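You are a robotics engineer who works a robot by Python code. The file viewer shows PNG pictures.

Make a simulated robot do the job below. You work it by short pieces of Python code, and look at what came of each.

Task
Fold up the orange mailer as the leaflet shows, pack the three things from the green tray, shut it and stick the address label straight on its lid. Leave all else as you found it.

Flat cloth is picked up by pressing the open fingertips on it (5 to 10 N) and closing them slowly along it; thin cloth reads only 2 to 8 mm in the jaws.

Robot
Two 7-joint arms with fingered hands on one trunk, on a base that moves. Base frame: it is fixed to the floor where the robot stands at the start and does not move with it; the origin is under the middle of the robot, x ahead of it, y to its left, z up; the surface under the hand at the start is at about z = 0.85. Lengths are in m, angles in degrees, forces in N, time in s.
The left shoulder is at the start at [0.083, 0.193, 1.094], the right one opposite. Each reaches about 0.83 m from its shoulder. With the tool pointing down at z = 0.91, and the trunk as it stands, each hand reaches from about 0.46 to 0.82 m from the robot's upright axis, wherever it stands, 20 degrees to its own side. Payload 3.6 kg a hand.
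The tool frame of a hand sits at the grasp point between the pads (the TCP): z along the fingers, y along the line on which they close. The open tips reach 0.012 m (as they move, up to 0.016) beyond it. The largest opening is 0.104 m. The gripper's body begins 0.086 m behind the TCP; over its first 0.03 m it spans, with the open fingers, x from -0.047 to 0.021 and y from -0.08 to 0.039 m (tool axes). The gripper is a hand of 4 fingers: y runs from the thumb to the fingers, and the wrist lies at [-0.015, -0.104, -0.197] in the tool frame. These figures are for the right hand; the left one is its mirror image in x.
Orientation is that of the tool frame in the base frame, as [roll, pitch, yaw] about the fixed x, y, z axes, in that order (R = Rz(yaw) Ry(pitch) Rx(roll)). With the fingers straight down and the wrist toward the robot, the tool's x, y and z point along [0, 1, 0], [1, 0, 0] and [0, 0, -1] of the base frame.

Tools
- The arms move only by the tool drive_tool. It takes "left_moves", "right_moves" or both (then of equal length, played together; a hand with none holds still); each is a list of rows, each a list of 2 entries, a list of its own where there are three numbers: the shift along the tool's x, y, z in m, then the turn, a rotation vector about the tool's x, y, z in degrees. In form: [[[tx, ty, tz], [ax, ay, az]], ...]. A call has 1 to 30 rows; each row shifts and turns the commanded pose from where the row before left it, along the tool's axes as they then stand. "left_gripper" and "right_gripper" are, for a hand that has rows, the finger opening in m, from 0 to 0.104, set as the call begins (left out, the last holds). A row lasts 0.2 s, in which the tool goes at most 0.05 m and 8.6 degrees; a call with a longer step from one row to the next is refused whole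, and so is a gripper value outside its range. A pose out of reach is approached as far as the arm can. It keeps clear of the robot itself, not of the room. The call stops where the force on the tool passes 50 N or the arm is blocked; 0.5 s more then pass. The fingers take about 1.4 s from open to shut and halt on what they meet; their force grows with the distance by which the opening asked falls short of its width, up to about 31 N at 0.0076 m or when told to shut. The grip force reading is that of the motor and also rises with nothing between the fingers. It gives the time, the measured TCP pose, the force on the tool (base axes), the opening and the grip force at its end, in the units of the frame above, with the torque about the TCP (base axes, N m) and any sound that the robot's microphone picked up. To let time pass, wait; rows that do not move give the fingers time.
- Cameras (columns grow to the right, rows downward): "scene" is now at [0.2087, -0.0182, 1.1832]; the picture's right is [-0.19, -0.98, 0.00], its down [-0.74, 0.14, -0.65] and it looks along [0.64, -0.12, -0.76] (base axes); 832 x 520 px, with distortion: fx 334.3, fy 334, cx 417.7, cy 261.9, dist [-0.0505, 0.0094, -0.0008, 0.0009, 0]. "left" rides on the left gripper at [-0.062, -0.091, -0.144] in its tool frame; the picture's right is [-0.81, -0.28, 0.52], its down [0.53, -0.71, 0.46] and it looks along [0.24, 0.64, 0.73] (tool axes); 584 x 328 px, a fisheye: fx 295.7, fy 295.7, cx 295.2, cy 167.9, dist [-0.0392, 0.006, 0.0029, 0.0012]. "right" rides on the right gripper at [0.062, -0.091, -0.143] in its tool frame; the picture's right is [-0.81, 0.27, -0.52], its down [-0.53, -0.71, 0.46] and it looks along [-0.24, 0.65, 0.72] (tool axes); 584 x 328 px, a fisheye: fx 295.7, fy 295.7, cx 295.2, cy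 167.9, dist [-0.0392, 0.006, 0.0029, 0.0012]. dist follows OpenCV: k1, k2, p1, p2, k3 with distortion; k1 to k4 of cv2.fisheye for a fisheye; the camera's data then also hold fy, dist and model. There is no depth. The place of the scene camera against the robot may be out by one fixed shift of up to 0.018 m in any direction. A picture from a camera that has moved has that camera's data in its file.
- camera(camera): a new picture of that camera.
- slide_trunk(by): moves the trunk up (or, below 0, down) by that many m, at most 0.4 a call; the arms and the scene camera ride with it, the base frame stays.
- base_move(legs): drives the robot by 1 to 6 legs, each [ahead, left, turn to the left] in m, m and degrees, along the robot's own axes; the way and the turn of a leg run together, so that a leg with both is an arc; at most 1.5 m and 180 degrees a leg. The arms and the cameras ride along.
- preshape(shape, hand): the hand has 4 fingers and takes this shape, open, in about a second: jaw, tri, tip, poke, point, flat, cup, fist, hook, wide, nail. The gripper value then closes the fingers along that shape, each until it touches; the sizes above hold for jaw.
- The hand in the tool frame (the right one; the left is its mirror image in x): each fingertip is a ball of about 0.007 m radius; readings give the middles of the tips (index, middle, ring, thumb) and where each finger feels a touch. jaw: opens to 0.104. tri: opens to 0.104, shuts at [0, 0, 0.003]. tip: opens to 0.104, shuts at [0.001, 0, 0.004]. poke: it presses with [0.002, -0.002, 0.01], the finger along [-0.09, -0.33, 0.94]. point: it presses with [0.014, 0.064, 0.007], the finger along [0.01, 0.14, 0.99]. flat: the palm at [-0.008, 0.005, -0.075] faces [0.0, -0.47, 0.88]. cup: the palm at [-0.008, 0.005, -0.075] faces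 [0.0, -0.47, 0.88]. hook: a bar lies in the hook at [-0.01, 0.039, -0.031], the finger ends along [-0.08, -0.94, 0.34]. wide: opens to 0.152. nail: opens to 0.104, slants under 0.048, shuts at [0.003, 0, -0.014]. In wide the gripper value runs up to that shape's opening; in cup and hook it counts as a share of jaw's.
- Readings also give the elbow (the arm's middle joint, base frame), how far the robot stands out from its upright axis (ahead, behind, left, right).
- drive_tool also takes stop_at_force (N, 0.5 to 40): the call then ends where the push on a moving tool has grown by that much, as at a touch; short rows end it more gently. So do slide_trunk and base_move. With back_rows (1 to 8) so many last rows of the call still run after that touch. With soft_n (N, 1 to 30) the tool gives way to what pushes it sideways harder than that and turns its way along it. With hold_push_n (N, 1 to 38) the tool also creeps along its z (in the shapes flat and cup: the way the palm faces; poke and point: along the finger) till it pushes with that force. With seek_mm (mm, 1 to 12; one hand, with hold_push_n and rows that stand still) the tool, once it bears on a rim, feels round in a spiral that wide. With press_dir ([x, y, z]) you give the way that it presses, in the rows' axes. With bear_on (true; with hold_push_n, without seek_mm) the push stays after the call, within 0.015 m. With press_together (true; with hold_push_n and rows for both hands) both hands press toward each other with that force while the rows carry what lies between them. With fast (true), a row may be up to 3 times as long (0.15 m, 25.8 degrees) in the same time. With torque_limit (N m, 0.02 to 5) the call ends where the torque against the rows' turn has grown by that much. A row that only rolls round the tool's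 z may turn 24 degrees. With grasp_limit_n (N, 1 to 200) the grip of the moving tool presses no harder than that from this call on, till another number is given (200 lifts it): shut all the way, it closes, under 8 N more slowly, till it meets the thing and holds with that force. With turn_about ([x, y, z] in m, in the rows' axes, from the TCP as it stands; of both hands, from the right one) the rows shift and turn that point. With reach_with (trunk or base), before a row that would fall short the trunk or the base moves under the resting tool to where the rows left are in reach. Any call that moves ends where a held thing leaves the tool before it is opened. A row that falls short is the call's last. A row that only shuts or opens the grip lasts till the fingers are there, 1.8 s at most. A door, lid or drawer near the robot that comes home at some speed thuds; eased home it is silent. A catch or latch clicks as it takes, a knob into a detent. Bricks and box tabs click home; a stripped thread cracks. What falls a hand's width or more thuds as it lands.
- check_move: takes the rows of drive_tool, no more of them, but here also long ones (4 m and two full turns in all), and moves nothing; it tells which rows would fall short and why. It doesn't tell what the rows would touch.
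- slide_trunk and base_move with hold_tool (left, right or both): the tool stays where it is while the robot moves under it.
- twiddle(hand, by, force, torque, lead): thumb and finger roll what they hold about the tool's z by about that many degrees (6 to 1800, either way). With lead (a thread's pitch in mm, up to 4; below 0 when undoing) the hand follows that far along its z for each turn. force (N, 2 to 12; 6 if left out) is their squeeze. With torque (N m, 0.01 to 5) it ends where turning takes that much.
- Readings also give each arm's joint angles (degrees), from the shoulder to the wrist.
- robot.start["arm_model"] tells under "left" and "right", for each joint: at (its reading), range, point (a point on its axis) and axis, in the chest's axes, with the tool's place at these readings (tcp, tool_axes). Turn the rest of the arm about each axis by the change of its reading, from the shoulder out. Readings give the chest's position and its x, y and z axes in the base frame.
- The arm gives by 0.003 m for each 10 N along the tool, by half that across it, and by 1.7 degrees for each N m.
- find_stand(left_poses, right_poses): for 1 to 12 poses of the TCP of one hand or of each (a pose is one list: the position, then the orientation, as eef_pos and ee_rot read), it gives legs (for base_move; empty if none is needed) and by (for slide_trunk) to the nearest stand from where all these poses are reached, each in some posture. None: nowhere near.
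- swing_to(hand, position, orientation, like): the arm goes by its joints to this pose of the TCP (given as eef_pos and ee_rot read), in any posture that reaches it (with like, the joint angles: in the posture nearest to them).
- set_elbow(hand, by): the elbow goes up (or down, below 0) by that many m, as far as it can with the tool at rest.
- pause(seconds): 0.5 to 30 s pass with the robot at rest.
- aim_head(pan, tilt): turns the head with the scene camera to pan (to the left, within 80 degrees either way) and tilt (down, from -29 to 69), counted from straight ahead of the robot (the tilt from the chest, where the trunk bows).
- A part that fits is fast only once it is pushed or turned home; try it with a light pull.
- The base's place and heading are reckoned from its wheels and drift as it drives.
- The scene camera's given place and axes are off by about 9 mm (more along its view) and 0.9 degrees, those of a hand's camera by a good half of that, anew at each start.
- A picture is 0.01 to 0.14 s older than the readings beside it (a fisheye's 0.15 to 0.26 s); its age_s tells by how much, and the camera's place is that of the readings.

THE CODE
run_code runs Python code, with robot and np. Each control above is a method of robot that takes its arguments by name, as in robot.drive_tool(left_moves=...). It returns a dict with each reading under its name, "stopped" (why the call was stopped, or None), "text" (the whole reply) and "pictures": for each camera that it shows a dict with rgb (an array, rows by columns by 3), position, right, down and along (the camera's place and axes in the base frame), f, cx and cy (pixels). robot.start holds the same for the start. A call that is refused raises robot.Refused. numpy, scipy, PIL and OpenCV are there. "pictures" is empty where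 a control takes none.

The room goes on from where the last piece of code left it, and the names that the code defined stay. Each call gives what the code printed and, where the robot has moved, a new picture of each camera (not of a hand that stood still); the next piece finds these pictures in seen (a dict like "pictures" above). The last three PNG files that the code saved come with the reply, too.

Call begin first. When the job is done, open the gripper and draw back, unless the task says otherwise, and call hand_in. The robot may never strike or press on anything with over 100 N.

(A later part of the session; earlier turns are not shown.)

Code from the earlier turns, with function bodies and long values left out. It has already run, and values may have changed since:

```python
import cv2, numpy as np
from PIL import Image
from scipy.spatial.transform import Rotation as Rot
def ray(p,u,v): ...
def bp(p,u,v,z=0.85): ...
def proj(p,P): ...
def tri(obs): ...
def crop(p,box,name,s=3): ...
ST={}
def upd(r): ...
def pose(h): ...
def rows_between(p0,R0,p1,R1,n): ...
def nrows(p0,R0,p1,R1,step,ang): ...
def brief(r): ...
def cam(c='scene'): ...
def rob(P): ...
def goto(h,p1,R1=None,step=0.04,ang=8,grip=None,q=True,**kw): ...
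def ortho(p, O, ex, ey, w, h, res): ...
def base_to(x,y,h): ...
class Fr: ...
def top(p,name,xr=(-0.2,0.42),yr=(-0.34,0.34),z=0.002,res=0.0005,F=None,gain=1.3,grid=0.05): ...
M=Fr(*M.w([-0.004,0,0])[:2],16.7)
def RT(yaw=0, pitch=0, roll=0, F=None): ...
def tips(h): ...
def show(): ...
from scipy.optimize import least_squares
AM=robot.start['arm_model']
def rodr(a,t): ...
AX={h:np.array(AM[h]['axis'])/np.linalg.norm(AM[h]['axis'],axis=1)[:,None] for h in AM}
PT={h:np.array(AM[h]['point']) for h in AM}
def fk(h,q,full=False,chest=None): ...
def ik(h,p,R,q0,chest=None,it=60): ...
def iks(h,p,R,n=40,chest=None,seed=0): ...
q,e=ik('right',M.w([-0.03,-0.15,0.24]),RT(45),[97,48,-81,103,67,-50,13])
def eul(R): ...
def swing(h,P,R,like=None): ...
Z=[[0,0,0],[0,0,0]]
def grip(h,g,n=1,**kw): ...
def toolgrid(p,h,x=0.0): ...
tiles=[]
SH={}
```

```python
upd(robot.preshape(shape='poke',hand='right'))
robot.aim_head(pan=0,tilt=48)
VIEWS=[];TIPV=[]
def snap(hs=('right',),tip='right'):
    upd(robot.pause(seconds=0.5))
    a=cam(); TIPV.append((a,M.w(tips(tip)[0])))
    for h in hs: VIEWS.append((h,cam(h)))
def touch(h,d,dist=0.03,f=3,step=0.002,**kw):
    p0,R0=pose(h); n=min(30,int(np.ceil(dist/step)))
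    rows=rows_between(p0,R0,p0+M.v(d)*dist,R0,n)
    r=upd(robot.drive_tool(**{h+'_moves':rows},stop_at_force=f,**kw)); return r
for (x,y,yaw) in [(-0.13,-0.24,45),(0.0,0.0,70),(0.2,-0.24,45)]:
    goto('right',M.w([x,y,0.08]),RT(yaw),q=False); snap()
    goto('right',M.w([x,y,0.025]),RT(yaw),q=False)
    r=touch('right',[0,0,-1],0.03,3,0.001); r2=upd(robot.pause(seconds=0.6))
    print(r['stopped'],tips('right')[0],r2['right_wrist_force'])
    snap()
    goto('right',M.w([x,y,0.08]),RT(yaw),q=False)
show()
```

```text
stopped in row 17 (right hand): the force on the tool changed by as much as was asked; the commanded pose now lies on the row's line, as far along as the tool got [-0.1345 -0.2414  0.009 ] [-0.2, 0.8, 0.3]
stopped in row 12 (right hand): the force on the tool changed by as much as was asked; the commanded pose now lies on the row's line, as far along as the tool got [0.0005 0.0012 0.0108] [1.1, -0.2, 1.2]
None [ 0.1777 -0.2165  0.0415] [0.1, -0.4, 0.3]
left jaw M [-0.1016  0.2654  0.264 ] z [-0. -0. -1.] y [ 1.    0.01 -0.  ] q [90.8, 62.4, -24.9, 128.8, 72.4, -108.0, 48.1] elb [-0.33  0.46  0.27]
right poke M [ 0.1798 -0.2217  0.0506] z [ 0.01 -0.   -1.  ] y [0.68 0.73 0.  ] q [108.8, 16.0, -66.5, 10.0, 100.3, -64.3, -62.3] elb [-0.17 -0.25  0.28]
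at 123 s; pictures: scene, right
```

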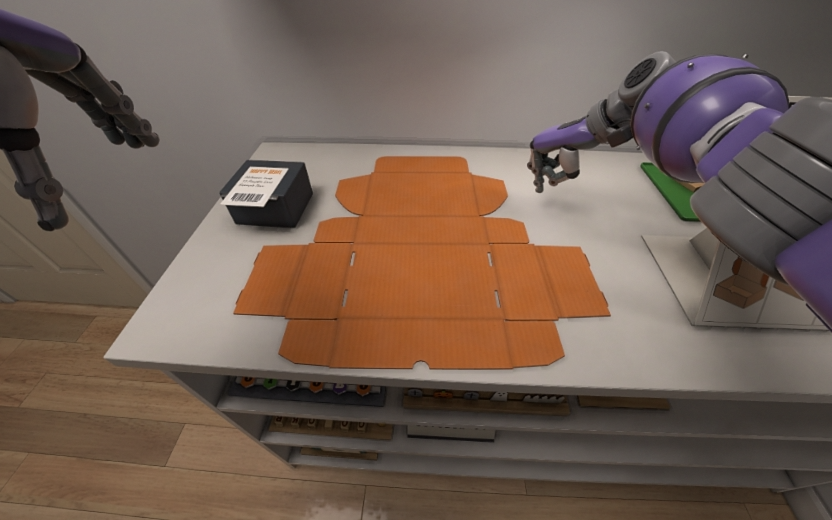

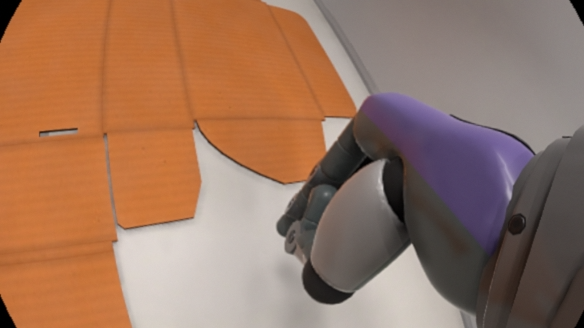

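```python
goto('right',M.w([0.0,-0.18,0.22]),RT(45),q=False); snap()
for t in (35,60):
    robot.aim_head(pan=-10,tilt=t); snap(())
r=upd(robot.slide_trunk(by=-0.10));print(r['chest position'],r['chest axes'],r['stands out'])
robot.aim_head(pan=0,tilt=48); snap(('left','right'))
for P,yaw in [([0.1,-0.1,0.15],20),([-0.1,-0.05,0.16],0),([-0.05,0.08,0.1],90),([-0.1,-0.2,0.2],0)]:
    goto('right',M.w(P),RT(yaw),q=False); snap()
goto('right',M.w([-0.05,-0.25,0.15]),RT(30),q=False)
upd(robot.preshape(shape='poke',hand='left'))
for P,yaw in [([0.0,0.18,0.2],-45),([-0.08,0.1,0.15],0),([0.0,0.0,0.12],-90),([0.1,0.1,0.15],-20),([-0.08,0.2,0.12],-45)]:
    goto('left',M.w(P),RT(yaw),q=False); snap(('left',),'left')
show()
tiles=[]
for a,P in TIPV:
    u,v=proj(a,P)[0]; u0,v0=int(round(u))-30,int(round(v))-20
    im=np.array(Image.fromarray(np.clip(a['rgb']*1.7,0,255).astype(np.uint8)).crop((u0,v0,u0+60,v0+60)).resize((300,300),Image.LANCZOS))
    cv2.drawMarker(im,(int((u-u0+.5)*5),int((v-v0+.5)*5)),(255,0,0),cv2.MARKER_CROSS,11,1)
    cv2.putText(im,str(len(tiles)),(3,15),0,0.6,(255,0,0),2)
    tiles.append(im)
while len(tiles)%5: tiles.append(tiles[0]*0)
Image.fromarray(np.vstack([np.hstack(tiles[i:i+5]) for i in range(0,len(tiles),5)])).save('a.png')
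```

```text
[0.136, -0.4243, 1.0868] [[0.7927, 0.2446, -0.5583], [-0.2949, 0.9555, 0.0], [0.5335, 0.1647, 0.8296]] [0.595, 0.283, 0.541, 0.498]
left poke M [-0.083   0.2001  0.1198] z [-0. -0. -1.] y [ 0.71 -0.7  -0.  ] q [107.9, 69.9, -52.7, 123.7, 92.8, -74.9, 8.3] elb [-0.33  0.48  0.21]
right poke M [-0.0472 -0.2505  0.1504] z [-0.    0.01 -1.  ] y [0.87 0.5  0.  ] q [120.2, 73.9, -62.1, 116.7, 91.4, -76.1, 14.6] elb [-0.34 -0.49  0.24]
at 158 s; pictures: scene, right, left, a.png
```

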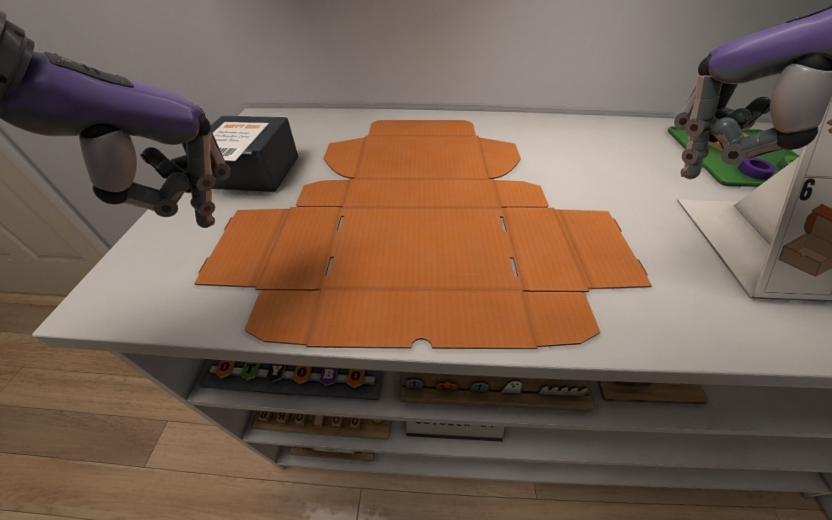

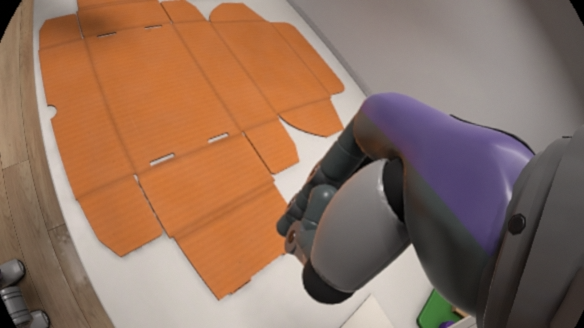

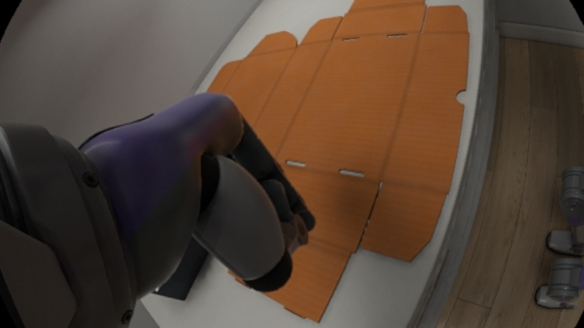

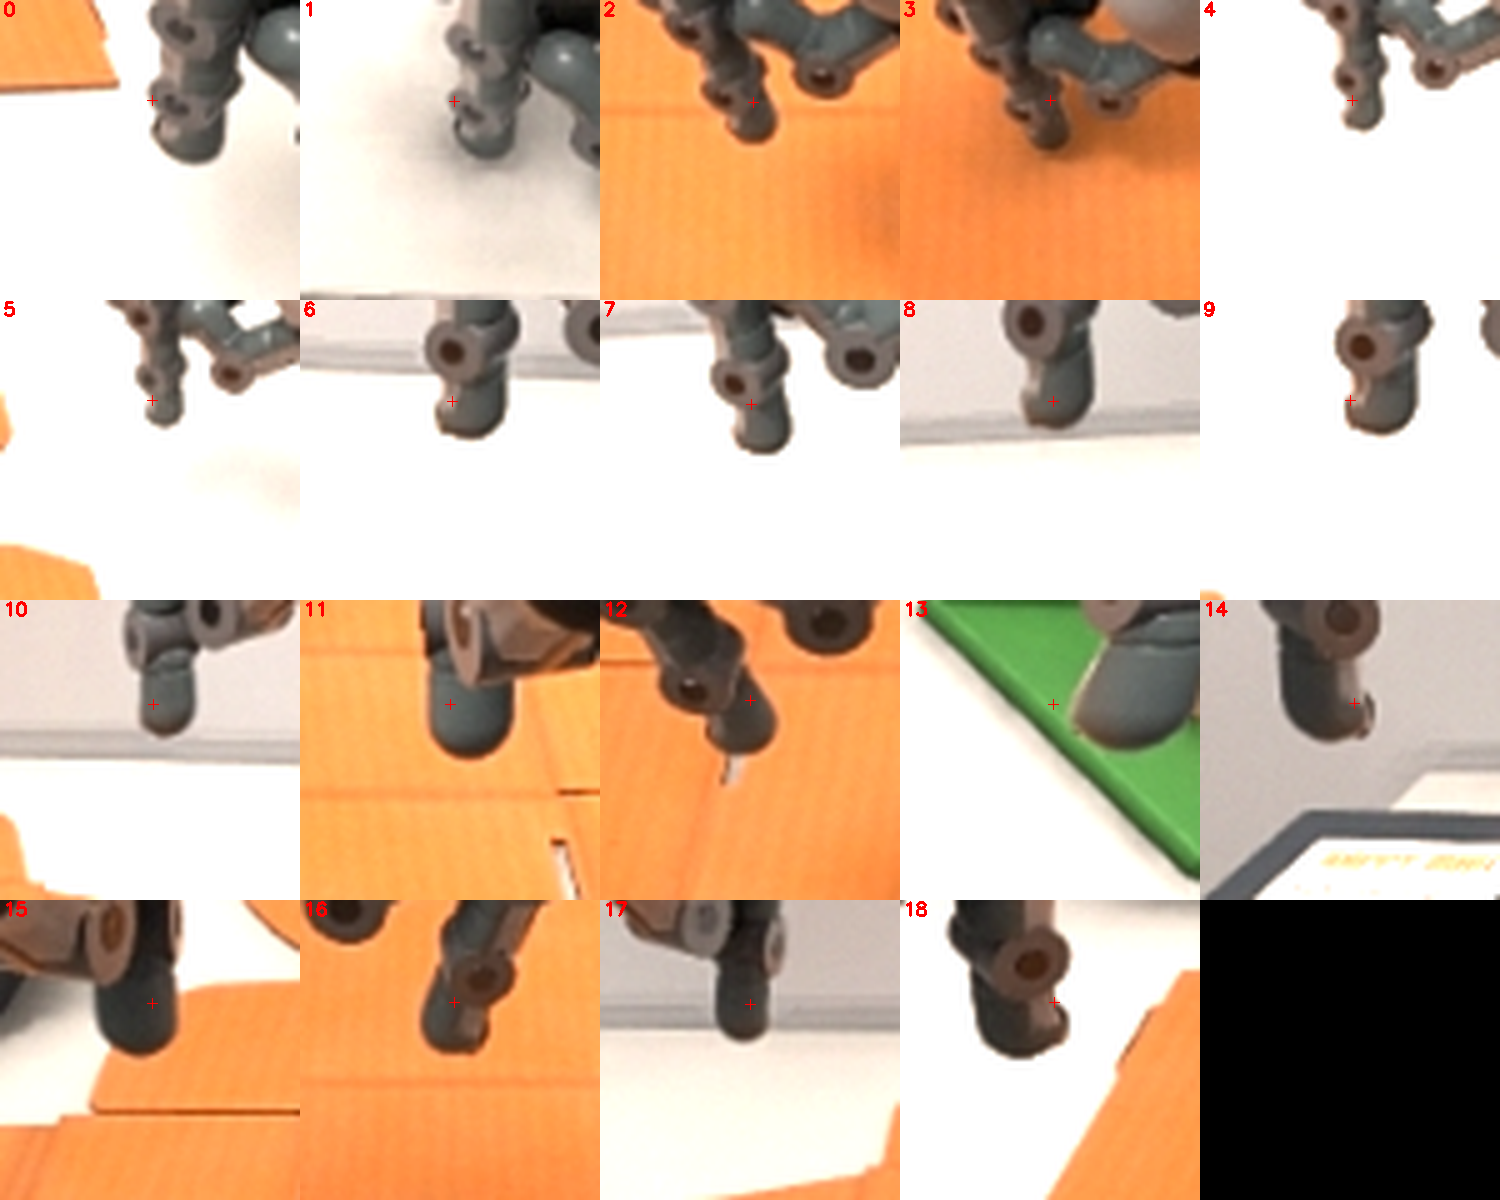

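```python
tc=[(194,132),(187,130),(152,117),(146,130),(163,110),(165,107),(174,107),(164,126),(158,95),(185,102),(166,109),(170,115),(146,124),(228,98),(125,103),(138,115),(151,123),(142,114),(120,118)]
TOBS=[]
for (a,P),(x,y) in zip(TIPV,tc):
    u,v=proj(a,P)[0]; TOBS.append((a,P,(int(round(u))-30+x/5-.5,int(round(v))-20+y/5-.5)))
# blank model: right half (y<0 mirrored)
half=[(-0.1515,0),(-0.1515,0.117),(-0.148,0.165),(-0.137,0.190),(-0.079,0.190),(-0.079,0.117),(-0.0765,0.117),(-0.0765,0.197),(-0.072,0.197),(-0.071,0.277),(0.071,0.277),(0.072,0.197),(0.0765,0.197),(0.0765,0.117),(0.079,0.117),(0.079,0.19),(0.137,0.19),(0.148,0.165),(0.1515,0.117),(0.1515,0.11),(0.158,0.13),(0.18,0.155),(0.215,0.175),(0.27,0.175),(0.294,0.11),(0.30,0.104),(0.35,0.104),(0.367,0.088),(0.367,0)]
feat=[(-0.1515,0.0)]
for s in (1,-1):
    feat+=[(0.04,s*0.115),(-0.04,s*0.115),(-0.0765,s*0.193),(0.0765,s*0.193),(-0.071,s*0.277),(0.071,s*0.277),(-0.142,s*0.18),(0.142,s*0.18),(0.1515,s*0.115),(0.27,s*0.175),(0.296,s*0.108)]
feat=np.array(feat)
ZB=0.003
def patch(p,c,hw,res=0.0005):
    im=ortho(p,M.w([c[0]+hw,c[1]+hw,ZB]),M.v([0,-1,0]),M.v([-1,0,0]),2*hw+res/2,2*hw+res/2,res).astype(np.float32)
    return cv2.GaussianBlur((im[...,0]-im[...,2])/(im.sum(2)+20),(0,0),2)
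ref=TIPV[-1][0]
offs=np.array([-0.007,0])
ALLV=[('scene',a) for a,_ in TIPV]+VIEWS
FOBS=[]
for j,c in enumerate(feat):
    T=patch(ref,c+offs,0.022)
    for k,(n,p) in enumerate(ALLV):
        uv=proj(p,M.w([c[0],c[1],ZB]))[0]; H,W=p['rgb'].shape[:2]
        if (M.w([c[0],c[1],0])-p['position'])@p['along']<0.05 or not(25<uv[0]<W-25 and 20<uv[1]<H-20): continue
        I=patch(p,c+offs,0.045)
        Rr=cv2.matchTemplate(I,T,cv2.TM_CCOEFF_NORMED); _,mx,_,loc=cv2.minMaxLoc(Rr)
        if mx<(0.95 if abs(abs(c[0])-0.04)>1e-6 else 0.8): continue
        d=(np.array(loc)-(Rr.shape[0]-1)/2)*0.0005
        P=M.w([c[0]+offs[0]-d[1],c[1]-d[0],ZB]); FOBS.append((k,j,proj(p,P)[0]))
print(len(FOBS))
def corr(p,x,base=None):
    C=np.array([p['right'],p['down'],p['along']]).T
    q=dict(p); q['position']=p['position']+C@x[:3]+(0 if base is None else base)
    C2=C@Rot.from_rotvec(x[3:6]).as_matrix(); q['right'],q['down'],q['along']=C2.T; return q
IDX={'scene':0,'left':6,'right':12}
byv={}
for k,j,uv in FOBS: byv.setdefault(k,[]).append((j,uv))
def resid(x):
    out=[]; pts=x[22:].reshape(-1,2); PW=M.w(np.c_[pts,np.full(len(pts),x[21])])
    for k,l in byv.items():
        n,p=ALLV[k]; q=corr(p,x[IDX[n]:IDX[n]+6],x[18:21] if n=='scene' else None)
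        out.append((proj(q,PW[[j for j,_ in l]])-np.array([uv for _,uv in l])).ravel())
    for a,P,uv in TOBS: out.append(1.5*(proj(corr(a,x[:6],x[18:21]),P)[0]-uv))
    out.append(x[:21]/np.array(([.01]*3+[.02]*3)*3+[.01]*3)); out.append([(x[21]-0.003)/0.0003]); out.append((pts-feat).ravel()/0.1)
    return np.concatenate(out)
x0=np.r_[np.zeros(21),0.003,feat.ravel()]
sol=least_squares(resid,x0,loss='soft_l1',x_scale=0.01)
X=sol.x; print(X[:22].reshape(-1)[:18].reshape(3,6),X[18:22],np.median(np.abs(sol.fun)),np.sqrt(np.mean(sol.fun**2)))
print(np.array([(proj(corr(a,X[:6],X[18:21]),P)[0]-uv) for a,P,uv in TOBS]).round(1).tolist())
```

```text
583
[[ 0.0025  0.0034  0.0161  0.01    0.0022  0.0042]
 [-0.0023 -0.0006 -0.0076 -0.0033 -0.0064  0.003 ]
 [ 0.0018 -0.0024  0.0006 -0.0003  0.0083 -0.0001]] [0.0004 0.0039 0.0064 0.0022] 0.12010898862772024 0.7801934356941758
[[-1.5, -0.3], [-0.8, 0.8], [0.5, 1.3], [1.0, -1.0], [-0.5, 0.5], [-1.0, 1.4], [0.2, 0.1], [0.4, 0.1], [1.0, -0.8], [-2.1, 1.3], [-0.9, -0.4], [-0.6, 0.3], [-1.7, -0.8], [-1.6, 1.0], [-1.2, 0.1], [-1.5, 0.6], [0.8, -2.1], [-0.7, -0.9], [-1.1, 1.5]]
at 158 s; pictures: none, as the robot has not moved
```

```python
def cc(n,p): return corr(p,X[IDX[n]:IDX[n]+6],X[18:21] if n=='scene' else None)
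def cam(c='scene'): return cc(c,robot.camera(camera=c)['pictures'][c])
def S(n='scene'): return cc(n,seen[n])
for j,c in enumerate(feat):
    ob=[(cc(*ALLV[k]),*uv) for k,jj,uv in FOBS if jj==j]
    if len(ob)>3:
        P,e=tri(ob); print(c,len(ob),M.l(P),round(float(np.median(e)),4))
top(S(),'a.png',xr=(-0.2,0.4));top(S('right'),'b.png',xr=(-0.2,0.4))
```

```text
[-0.1515  0.    ] 31 [-0.1482  0.0007  0.0018] 0.0002
[0.04  0.115] 27 [0.0433 0.1137 0.0021] 0.0004
[-0.04   0.115] 29 [-0.0366  0.1138  0.0021] 0.0004
[-0.0765  0.193 ] 27 [-0.0728  0.1909  0.0021] 0.0002
[0.0765 0.193 ] 27 [0.08   0.191  0.0021] 0.0002
[-0.071  0.277] 23 [-0.0668  0.2739  0.0021] 0.0002
[0.071 0.277] 25 [0.074  0.2737 0.0029] 0.0002
[-0.142  0.18 ] 26 [-0.1384  0.1775  0.0028] 0.0001
[0.142 0.18 ] 25 [0.1441 0.1769 0.0034] 0.0008
[0.1515 0.115 ] 26 [0.1563 0.113  0.001 ] 0.0011
[0.27  0.175] 24 [0.2655 0.1711 0.0079] 0.0009
[0.296 0.108] 25 [0.3    0.1064 0.0027] 0.0002
[ 0.04  -0.115] 29 [ 0.042  -0.1141  0.0018] 0.0005
[-0.04  -0.115] 28 [-0.0384 -0.1132  0.0018] 0.0002
[-0.0765 -0.193 ] 23 [-0.0748 -0.1896  0.0019] 0.0002
[ 0.0765 -0.193 ] 26 [ 0.077  -0.1911  0.0023] 0.0004
[-0.071 -0.277] 20 [-0.0687 -0.2736  0.0004] 0.0002
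[ 0.071 -0.277] 23 [ 0.0699 -0.273   0.0033] 0.0002
[-0.142 -0.18 ] 26 [-0.1401 -0.176   0.0022] 0.0002
[ 0.142 -0.18 ] 27 [ 0.1427 -0.1788  0.0024] 0.0002
[ 0.1515 -0.115 ] 20 [ 0.1538 -0.1141  0.0016] 0.0007
[ 0.27  -0.175] 22 [ 0.2618 -0.1701  0.0089] 0.0021
[ 0.296 -0.108] 24 [ 0.3008 -0.1093  0.0014] 0.0003
at 158 s; pictures: a.png, b.png
```

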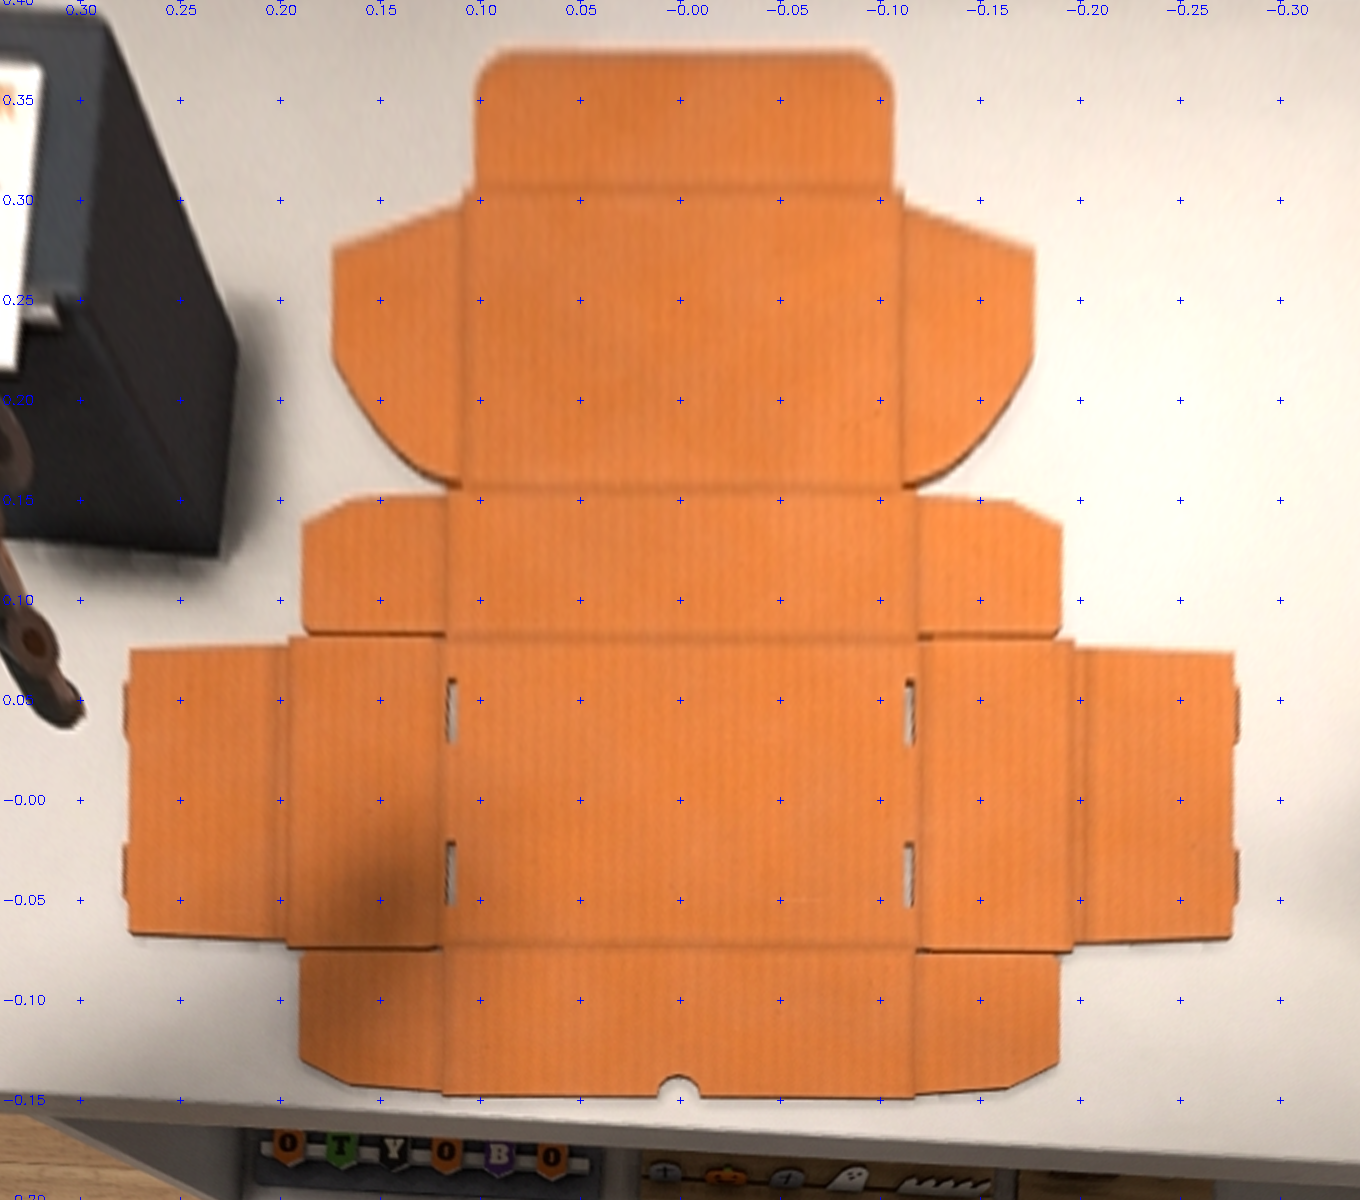

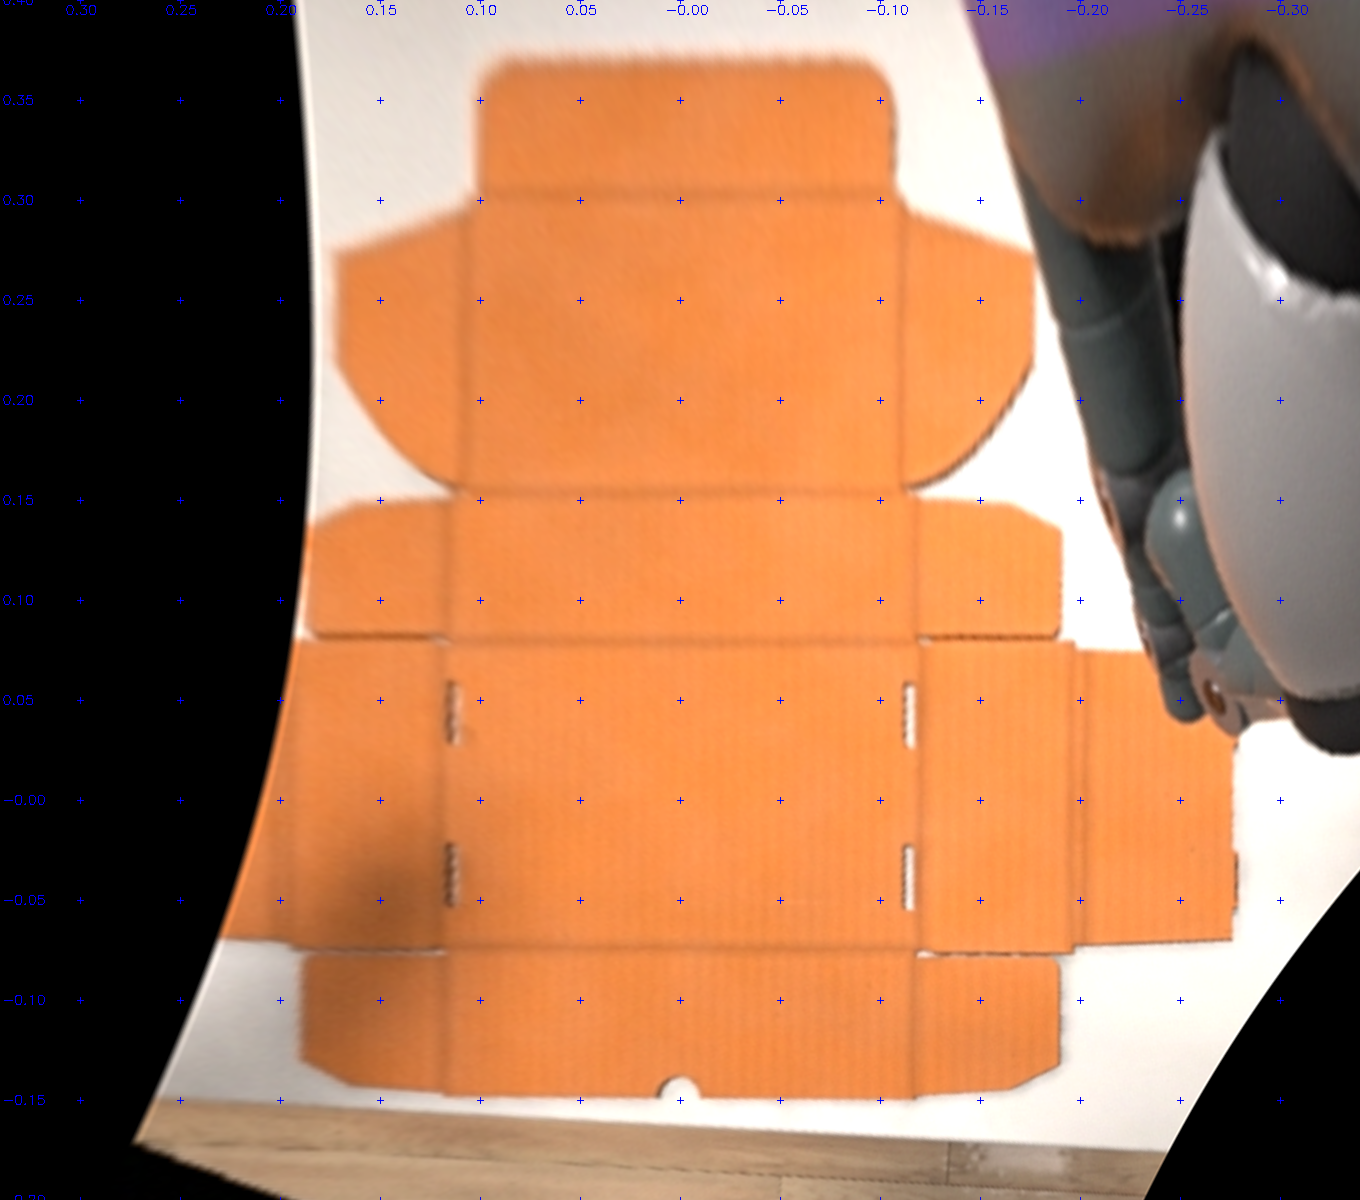

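```python
M=Fr(*M.w([0.004,0,0])[:2],16.5); M0=Fr(M.o[0],M.o[1],M.h)
def shape(h,s,g=None):
    if ST[h+'_shape']!=s: upd(robot.preshape(shape=s,hand=h))
    if g is not None: grip(h,g,1); 
def plan(h,wps,step=0.03,ang=7):
    p0,R0=pose(h); rows=[]
    for P,R in wps:
        R=R0 if R is None else R; P=np.array(P,float)
        rows+=rows_between(p0,R0,P,R,nrows(p0,R0,P,R,step,ang)); p0,R0=P,R
    return rows
def path(h,wps,step=0.03,ang=7,grip=None,q=True,**kw):
    rows=plan(h,wps,step,ang)
    for i in range(0,len(rows),30):
        a={h+'_moves':rows[i:i+30]}
        if grip is not None: a[h+'_gripper']=grip
        r=upd(robot.drive_tool(**a,**kw))
        if r['stopped'] or any('out of reach' in k for k in r): break
    if q: brief(r)
    return r
def chk(h,wps,step=0.2,ang=30):
    print(robot.check_move(**{h+'_moves':plan(h,wps,step,ang)})['text'])
def at(h,i,p,R,off=None):
    # TCP pose that puts fingertip i (or tool point off) at frame point p
    o=np.array(ST[h+'_fingertips'][i]) if off is None else np.array(off)
    return (M.w(p)-R.apply(o),R)
def press(h,f=8,n=4,d=(0,0,-1)):
    R=pose(h)[1]
    return upd(robot.drive_tool(**{h+'_moves':[Z]*n},hold_push_n=f,bear_on=True,press_dir=[float(a) for a in R.inv().apply(M.v(d))]))
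shape('left','tip',0.06); shape('right','nail',0.044)
print(ST['left_fingertips'],ST['right_fingertips'])
path('left',[(M.w([0.035,0.06,0.1]),RT(-80)),(M.w([0.035,0.06,0.02]),RT(-80))])
r=touch('left',[0,0,-1],0.015,3,0.001); brief(r); print(tips('left'))
r=press('left',8); brief(r); print(tips('left'))
chk('right',[at('right',3,[-0.165,-0.075,0.05],RT(0)),at('right',3,[-0.165,-0.075,0.008],RT(0))])
chk('right',[at('right',3,[-0.165,-0.075,0.05],RT(25)),at('right',3,[-0.165,-0.075,0.008],RT(25))])
```

```text
[[0.0, 0.0358, 0.0035], [0.0087, -0.0033, -0.0472], [0.0248, -0.0073, -0.0553], [0.0002, -0.0376, 0.0032]] [[0.001, 0.0284, -0.0142], [-0.0098, -0.0041, -0.0471], [-0.0247, -0.007, -0.0564], [0.0015, -0.029, -0.014]]
t166
 l p[0.609, -0.2219, 0.8714] r[-180.0, -0.3, 26.2] F[-0.3, -0.5, -0.2] w0.0607 g0.0
 r p[0.6128, -0.5423, 0.9997] r[179.9, -0.2, 136.6] F[0.1, -0.4, 0.5] w0.0437 g0.0
  left joints allow a turn about the tool's z of: [70.0, -210.0]
t168 STOP:stopped in row 10 (left hand): the force on the tool changed by as much as was asked; the commanded pose now lies on the row's line, as far along as the tool got
 l p[0.6098, -0.222, 0.8649] r[-180.0, -0.3, 26.2] F[0.4, -0.1, 0.8] w0.0617 g0.1
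 r p[0.6128, -0.5424, 0.9996] r[179.9, -0.4, 136.5] F[-0.2, -0.2, 0.3] w0.0437 g0.0
  left_touch: [[-0.0025, 0.04, 0.013], None, None, None]
  left joints allow a turn about the tool's z of: [70.0, -210.0]
  stopped in row 10 (left hand): the force on the tool changed by as much as was asked; the commanded pose now lies on the row's line, as far along as the tool got
[[0.0426 0.0225 0.011 ]
 [0.0439 0.0639 0.0621]
 [0.059  0.0706 0.0703]
 [0.03   0.0963 0.0117]]
t169
 l p[0.6088, -0.2227, 0.8639] r[179.8, -0.4, 26.2] F[-0.5, 1.8, 8.3] w0.0609 g0.1
 r p[0.6123, -0.5424, 0.9998] r[179.8, -0.3, 136.6] F[0.7, 0.0, -0.1] w0.0437 g0.0
  left_mean force: [-0.58, 0.61, 6.29]
  left_still pressing with: 8
  left_touch: [[-0.0033, 0.0399, 0.0123], None, None, [-0.0039, -0.0433, 0.0124]]
  right_mean force: [0.53, 0.26, 0.12]
  left joints allow a turn about the tool's z of: [70.0, -210.0]
[[0.041  0.0234 0.0093]
 [0.0426 0.0637 0.0611]
 [0.0577 0.0703 0.0693]
 [0.0285 0.0976 0.0111]]
right hand would fall short: row 2 (row 2: joint 4 at its end (1 is at the shoulder); short by 0.025 m and 3.0 degrees; another posture of the arm reaches the last pose; with reach_with the robot looks for a place from which the rows are in reach)
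right fingertips at the last pose, as now bent (base frame): [[0.513, -0.392, 0.857], [0.484, -0.411, 0.89], [0.486, -0.427, 0.898], [0.456, -0.409, 0.858]]
every row is in reach
right fingertips at the last pose, as now bent (base frame): [[0.501, -0.37, 0.857], [0.482, -0.399, 0.89], [0.491, -0.413, 0.898], [0.456, -0.409, 0.858]]
at 169 s; pictures: scene, right, left
```

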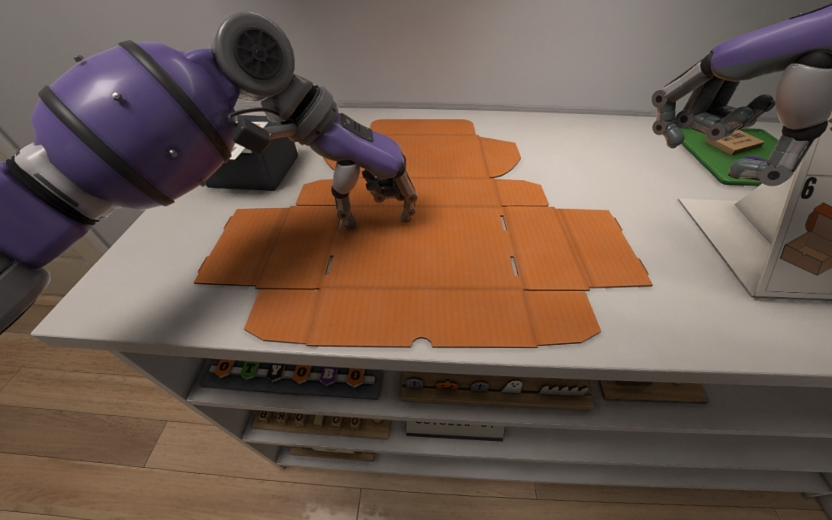

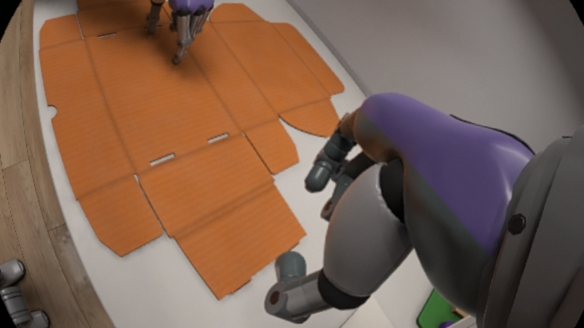

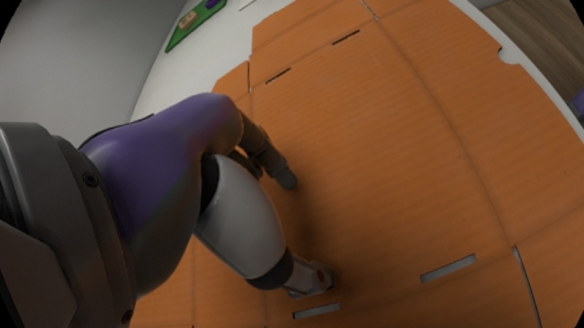

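```python
def tch(h):
    p,R=pose(h); t=ST.get(h+'_touch') or [None]*4
    return [None if a is None else M.l(p+R.apply(a)).round(4).tolist() for a in t]
def upd(r):
    if 'left_eef_pos' in r: ST.clear(); ST.update(r)
    return r
def st(h):
    print(h,'tips',tips(h)[[0,3]].round(4).tolist(),'touch',tch(h),'F',M.R.inv().apply(ST.get(h+'_mean force',ST[h+'_wrist_force'])).round(1),'w',ST[h+'_gripper_width'],'g',ST[h+'_grip_force'],'|',(ST['stopped'] or '')[:60],[ (k,ST[k]) for k in ST if 'reach' in k or 'sound' in k or 'heard' in k or 'short' in k])
Rr=RT(22,5)
path('right',[at('right',3,[-0.166,-0.085,0.06],Rr),at('right',3,[-0.166,-0.085,0.02],Rr)],q=False);st('right')
touch('right',[0,0,-1],0.018,2.5,0.001);st('right');print(ST.get('right_touch'),ST['right_fingertips'])
def zoom(n,p,name,hw=70,s=6,pic=None,gain=1.4):
    a=pic or cam(n); u,v=proj(a,M.w(p))[0]; b=dict(a); b['rgb']=np.clip(a['rgb']*gain,0,255).astype(np.uint8)
    crop(b,(int(u-hw),int(v-hw*0.75),int(u+hw),int(v+hw*0.75)),name,s); return a
zoom('scene',[-0.14,-0.08,0.01],'a.png');zoom('right',[-0.14,-0.08,0.01],'b.png',90,5)
```

```text
right tips [[-0.091, -0.1044, 0.0891], [-0.1446, -0.1276, 0.0874]] touch [None, None, None, None] F [ 0.1 -0.   0.2] w 0.0437 g 0.0 |  [('right hand out of reach, approached as far as the arm can', 'row 7 (row 7: joint 4 at its end (1 is at the shoulder); short by 0.023 m and 1.0 degrees)')]
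right tips [[-0.0888, -0.1042, 0.0699], [-0.1424, -0.1275, 0.0682]] touch [None, None, None, None] F [-0.4  0.2  0. ] w 0.0437 g 0.1 |  []
None [[0.0006, 0.0288, -0.0136], [-0.0098, -0.0041, -0.0471], [-0.0251, -0.0072, -0.055], [0.001, -0.0296, -0.0154]]
at 175 s; pictures: scene, right, left, a.png, b.png
```

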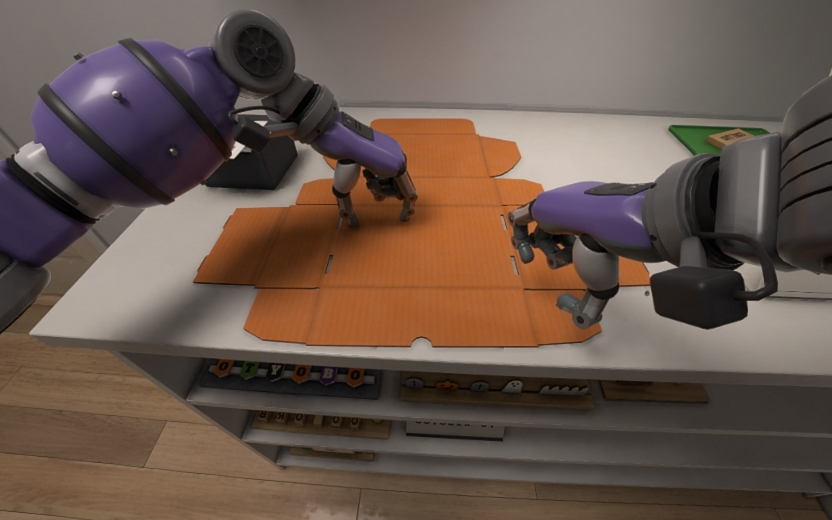

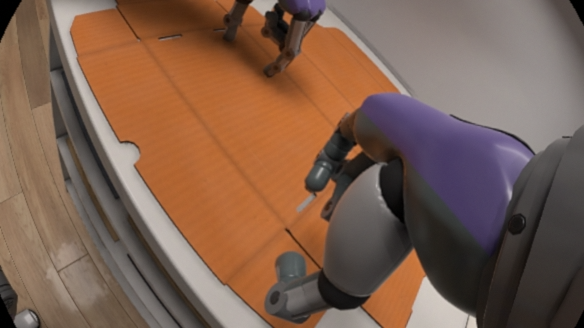

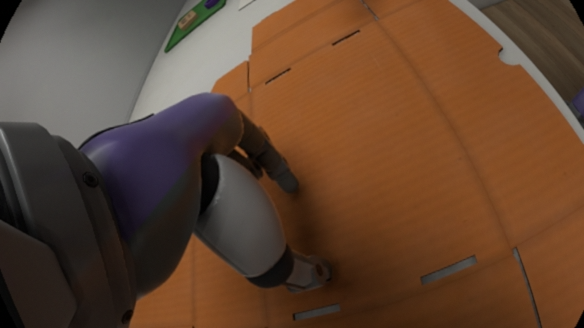

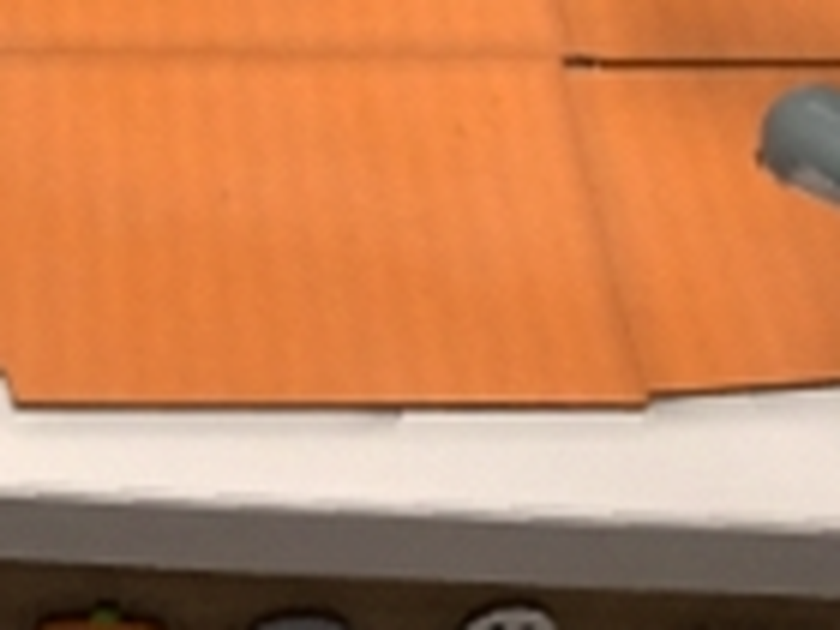

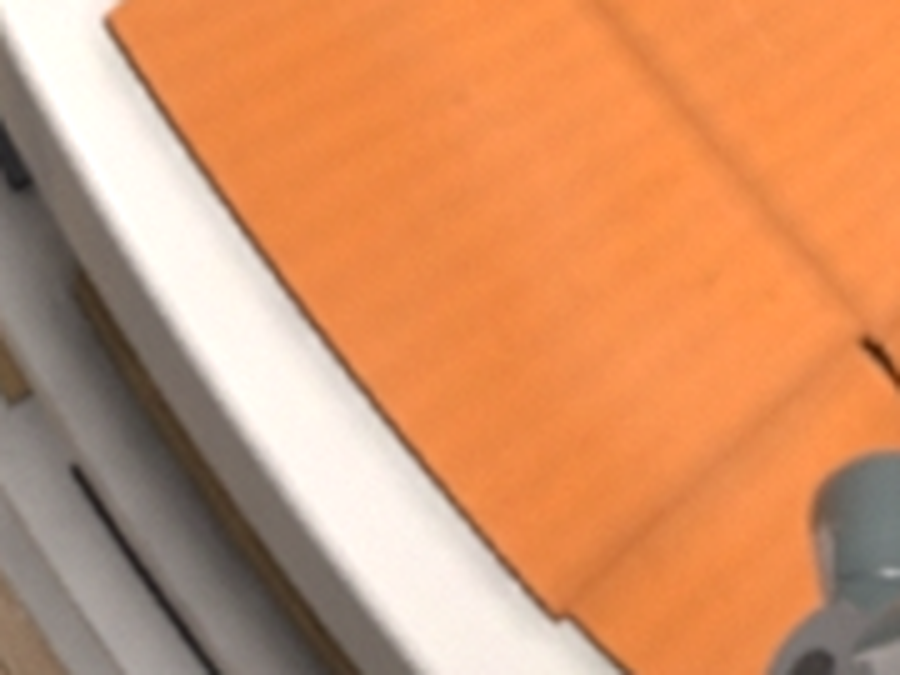

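```python
Rr=RT(42,4)
w=[at('right',3,[-0.166,-0.085,0.04],Rr),at('right',3,[-0.166,-0.085,0.02],Rr)]
chk('right',w)
path('right',w,q=False);st('right');print(ST['right_joint angles'])
if abs(tips('right')[3][0]+0.166)<0.004:
    touch('right',[0,0,-1],0.018,2.5,0.001);st('right');print(ST.get('right_touch'),ST['right_fingertips'])
zoom('scene',[-0.14,-0.08,0.01],'a.png');zoom('right',[-0.14,-0.08,0.01],'b.png',90,5)
```

```text
right hand would fall short: row 1, 2 (row 1: joint 4 at its end (1 is at the shoulder); short by 0.065 m and 18.0 degrees; the last pose is in reach with the trunk moved by 0.05 m; with reach_with the robot looks for a place from which the rows are in reach)
right fingertips at the last pose, as now bent (base frame): [[0.485, -0.368, 0.872], [0.475, -0.403, 0.902], [0.487, -0.415, 0.91], [0.455, -0.418, 0.868]]
right tips [[-0.089, -0.1036, 0.0701], [-0.1426, -0.1269, 0.0684]] touch [None, None, None, None] F [ 0.3 -0.3  0.1] w 0.0437 g 0.1 |  [('right hand out of reach, approached as far as the arm can', 'row 1 (row 1: joint 4 at its end (1 is at the shoulder); short by 0.022 m and 6.0 degrees)')]
[112.0, 62.0, -71.2, 144.0, 58.9, -77.4, 59.1]
at 176 s; pictures: scene, left, a.png, b.png
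```

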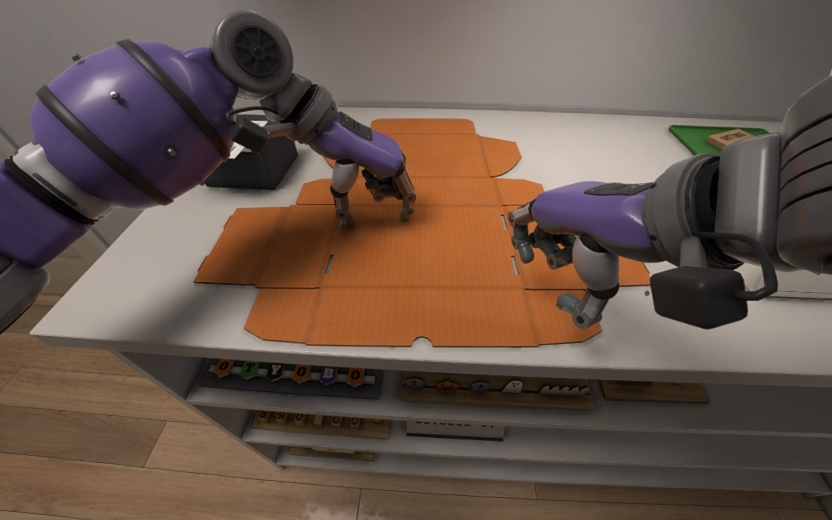

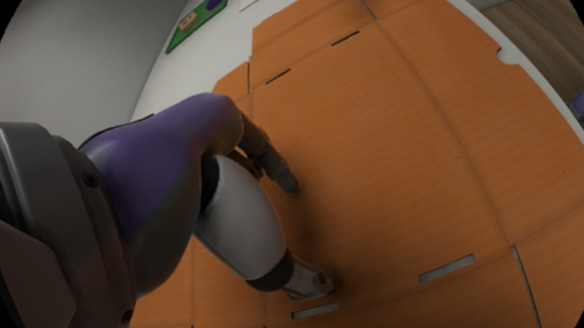

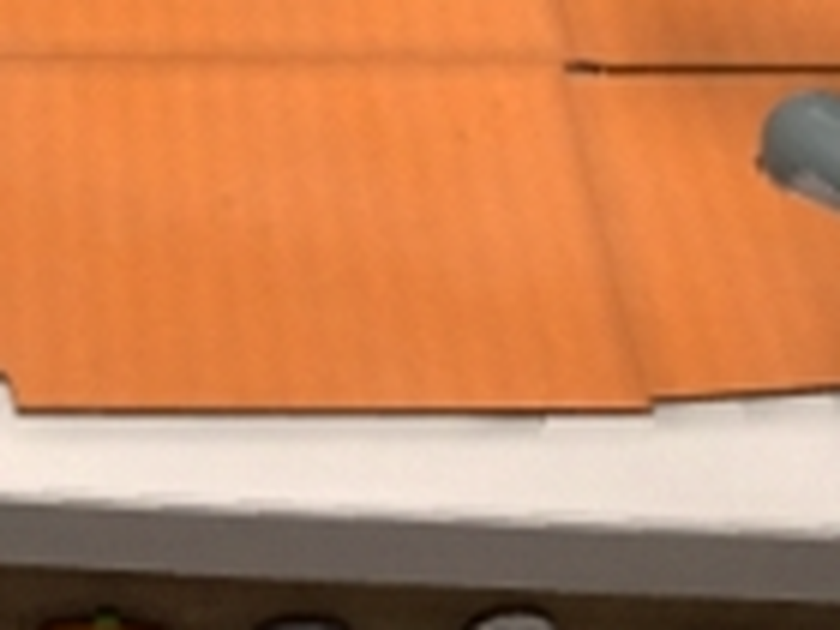

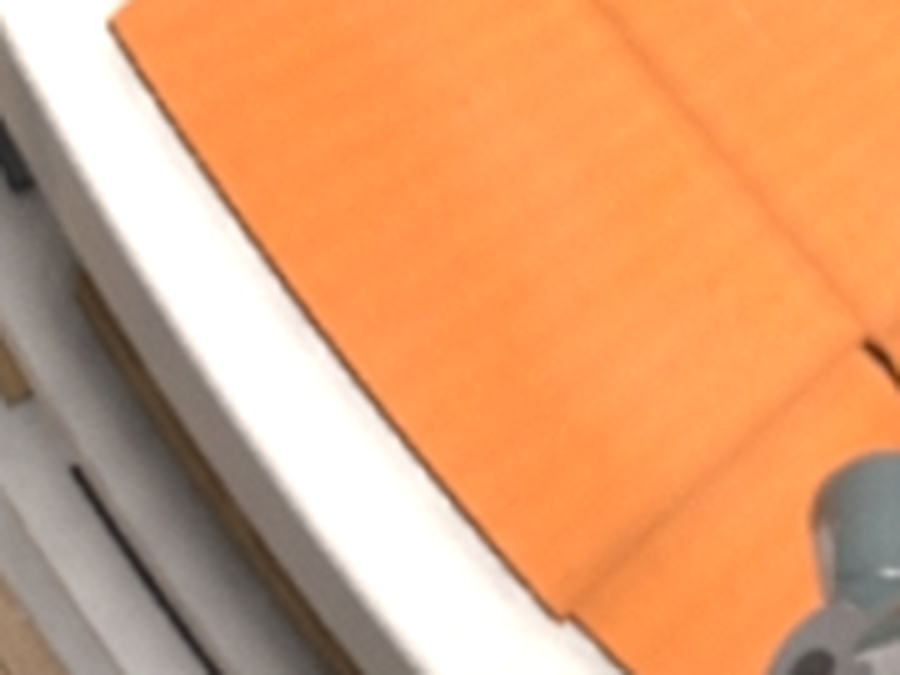

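```python
r=upd(robot.slide_trunk(by=0.10,hold_tool='both'));brief(r);st('left');print(M.l(r['chest position']),r['right_joint angles'])
press('left',8);st('left')
Rr=RT(20,4)
w=[at('right',3,[-0.166,-0.085,0.04],Rr),at('right',3,[-0.166,-0.085,0.02],Rr)]
chk('right',w)
path('right',w,q=False);st('right');print(ST['right_joint angles'])
if abs(tips('right')[3][0]+0.166)<0.004:
    touch('right',[0,0,-1],0.018,2.5,0.001);st('right');print(ST.get('right_touch'),ST['right_fingertips'])
zoom('scene',[-0.14,-0.08,0.01],'a.png');zoom('right',[-0.14,-0.08,0.01],'b.png',90,5)
```

```text
t178
 l p[0.6089, -0.2243, 0.865] r[179.9, -0.4, 26.1] F[-0.5, 0.3, 10.1] w0.0584 g0.1
 r p[0.5144, -0.4323, 0.9038] r[176.6, -0.1, 130.4] F[0.0, -0.2, 0.2] w0.0437 g0.1
  left_still pressing with: 8
  left_touch: [[-0.003, 0.0391, 0.012], None, None, [-0.0037, -0.0409, 0.0124]]
left tips [[0.0407, 0.0213, 0.0106], [0.0282, 0.0935, 0.012]] touch [[0.0382, 0.0182, 0.003], None, None, [0.0242, 0.097, 0.0025]] F [-0.4  0.4 10.1] w 0.0584 g 0.1 |  []
[-0.4921 -0.001   0.3292] [94.8, 61.2, -82.9, 138.3, 38.4, -66.6, 60.8]
left tips [[0.0395, 0.0225, 0.0107], [0.0272, 0.0952, 0.0124]] touch [[0.0377, 0.0197, 0.0043], None, None, None] F [ 0.6 -0.5  7.3] w 0.0583 g 0.2 |  []
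every row is in reach
right fingertips at the last pose, as now bent (base frame): [[0.505, -0.383, 0.872], [0.482, -0.412, 0.903], [0.489, -0.427, 0.911], [0.457, -0.418, 0.869]]
right tips [[-0.1109, -0.0652, 0.0205], [-0.1659, -0.0847, 0.0181]] touch [None, None, None, None] F [-0.5 -1.  -0.4] w 0.0437 g 0.0 |  []
[86.0, 51.3, -86.6, 138.5, 22.1, -75.5, 72.1]
right tips [[-0.1121, -0.0649, 0.011], [-0.1671, -0.0843, 0.0086]] touch [None, None, None, None] F [-0.4  0.1  0. ] w 0.0438 g 0.1 | stopped in row 13 (right hand): the force on the tool change []
None [[0.0006, 0.0288, -0.0136], [-0.0098, -0.0041, -0.0471], [-0.0251, -0.0072, -0.055], [0.001, -0.0296, -0.0154]]
at 184 s; pictures: scene, right, a.png, b.png
```

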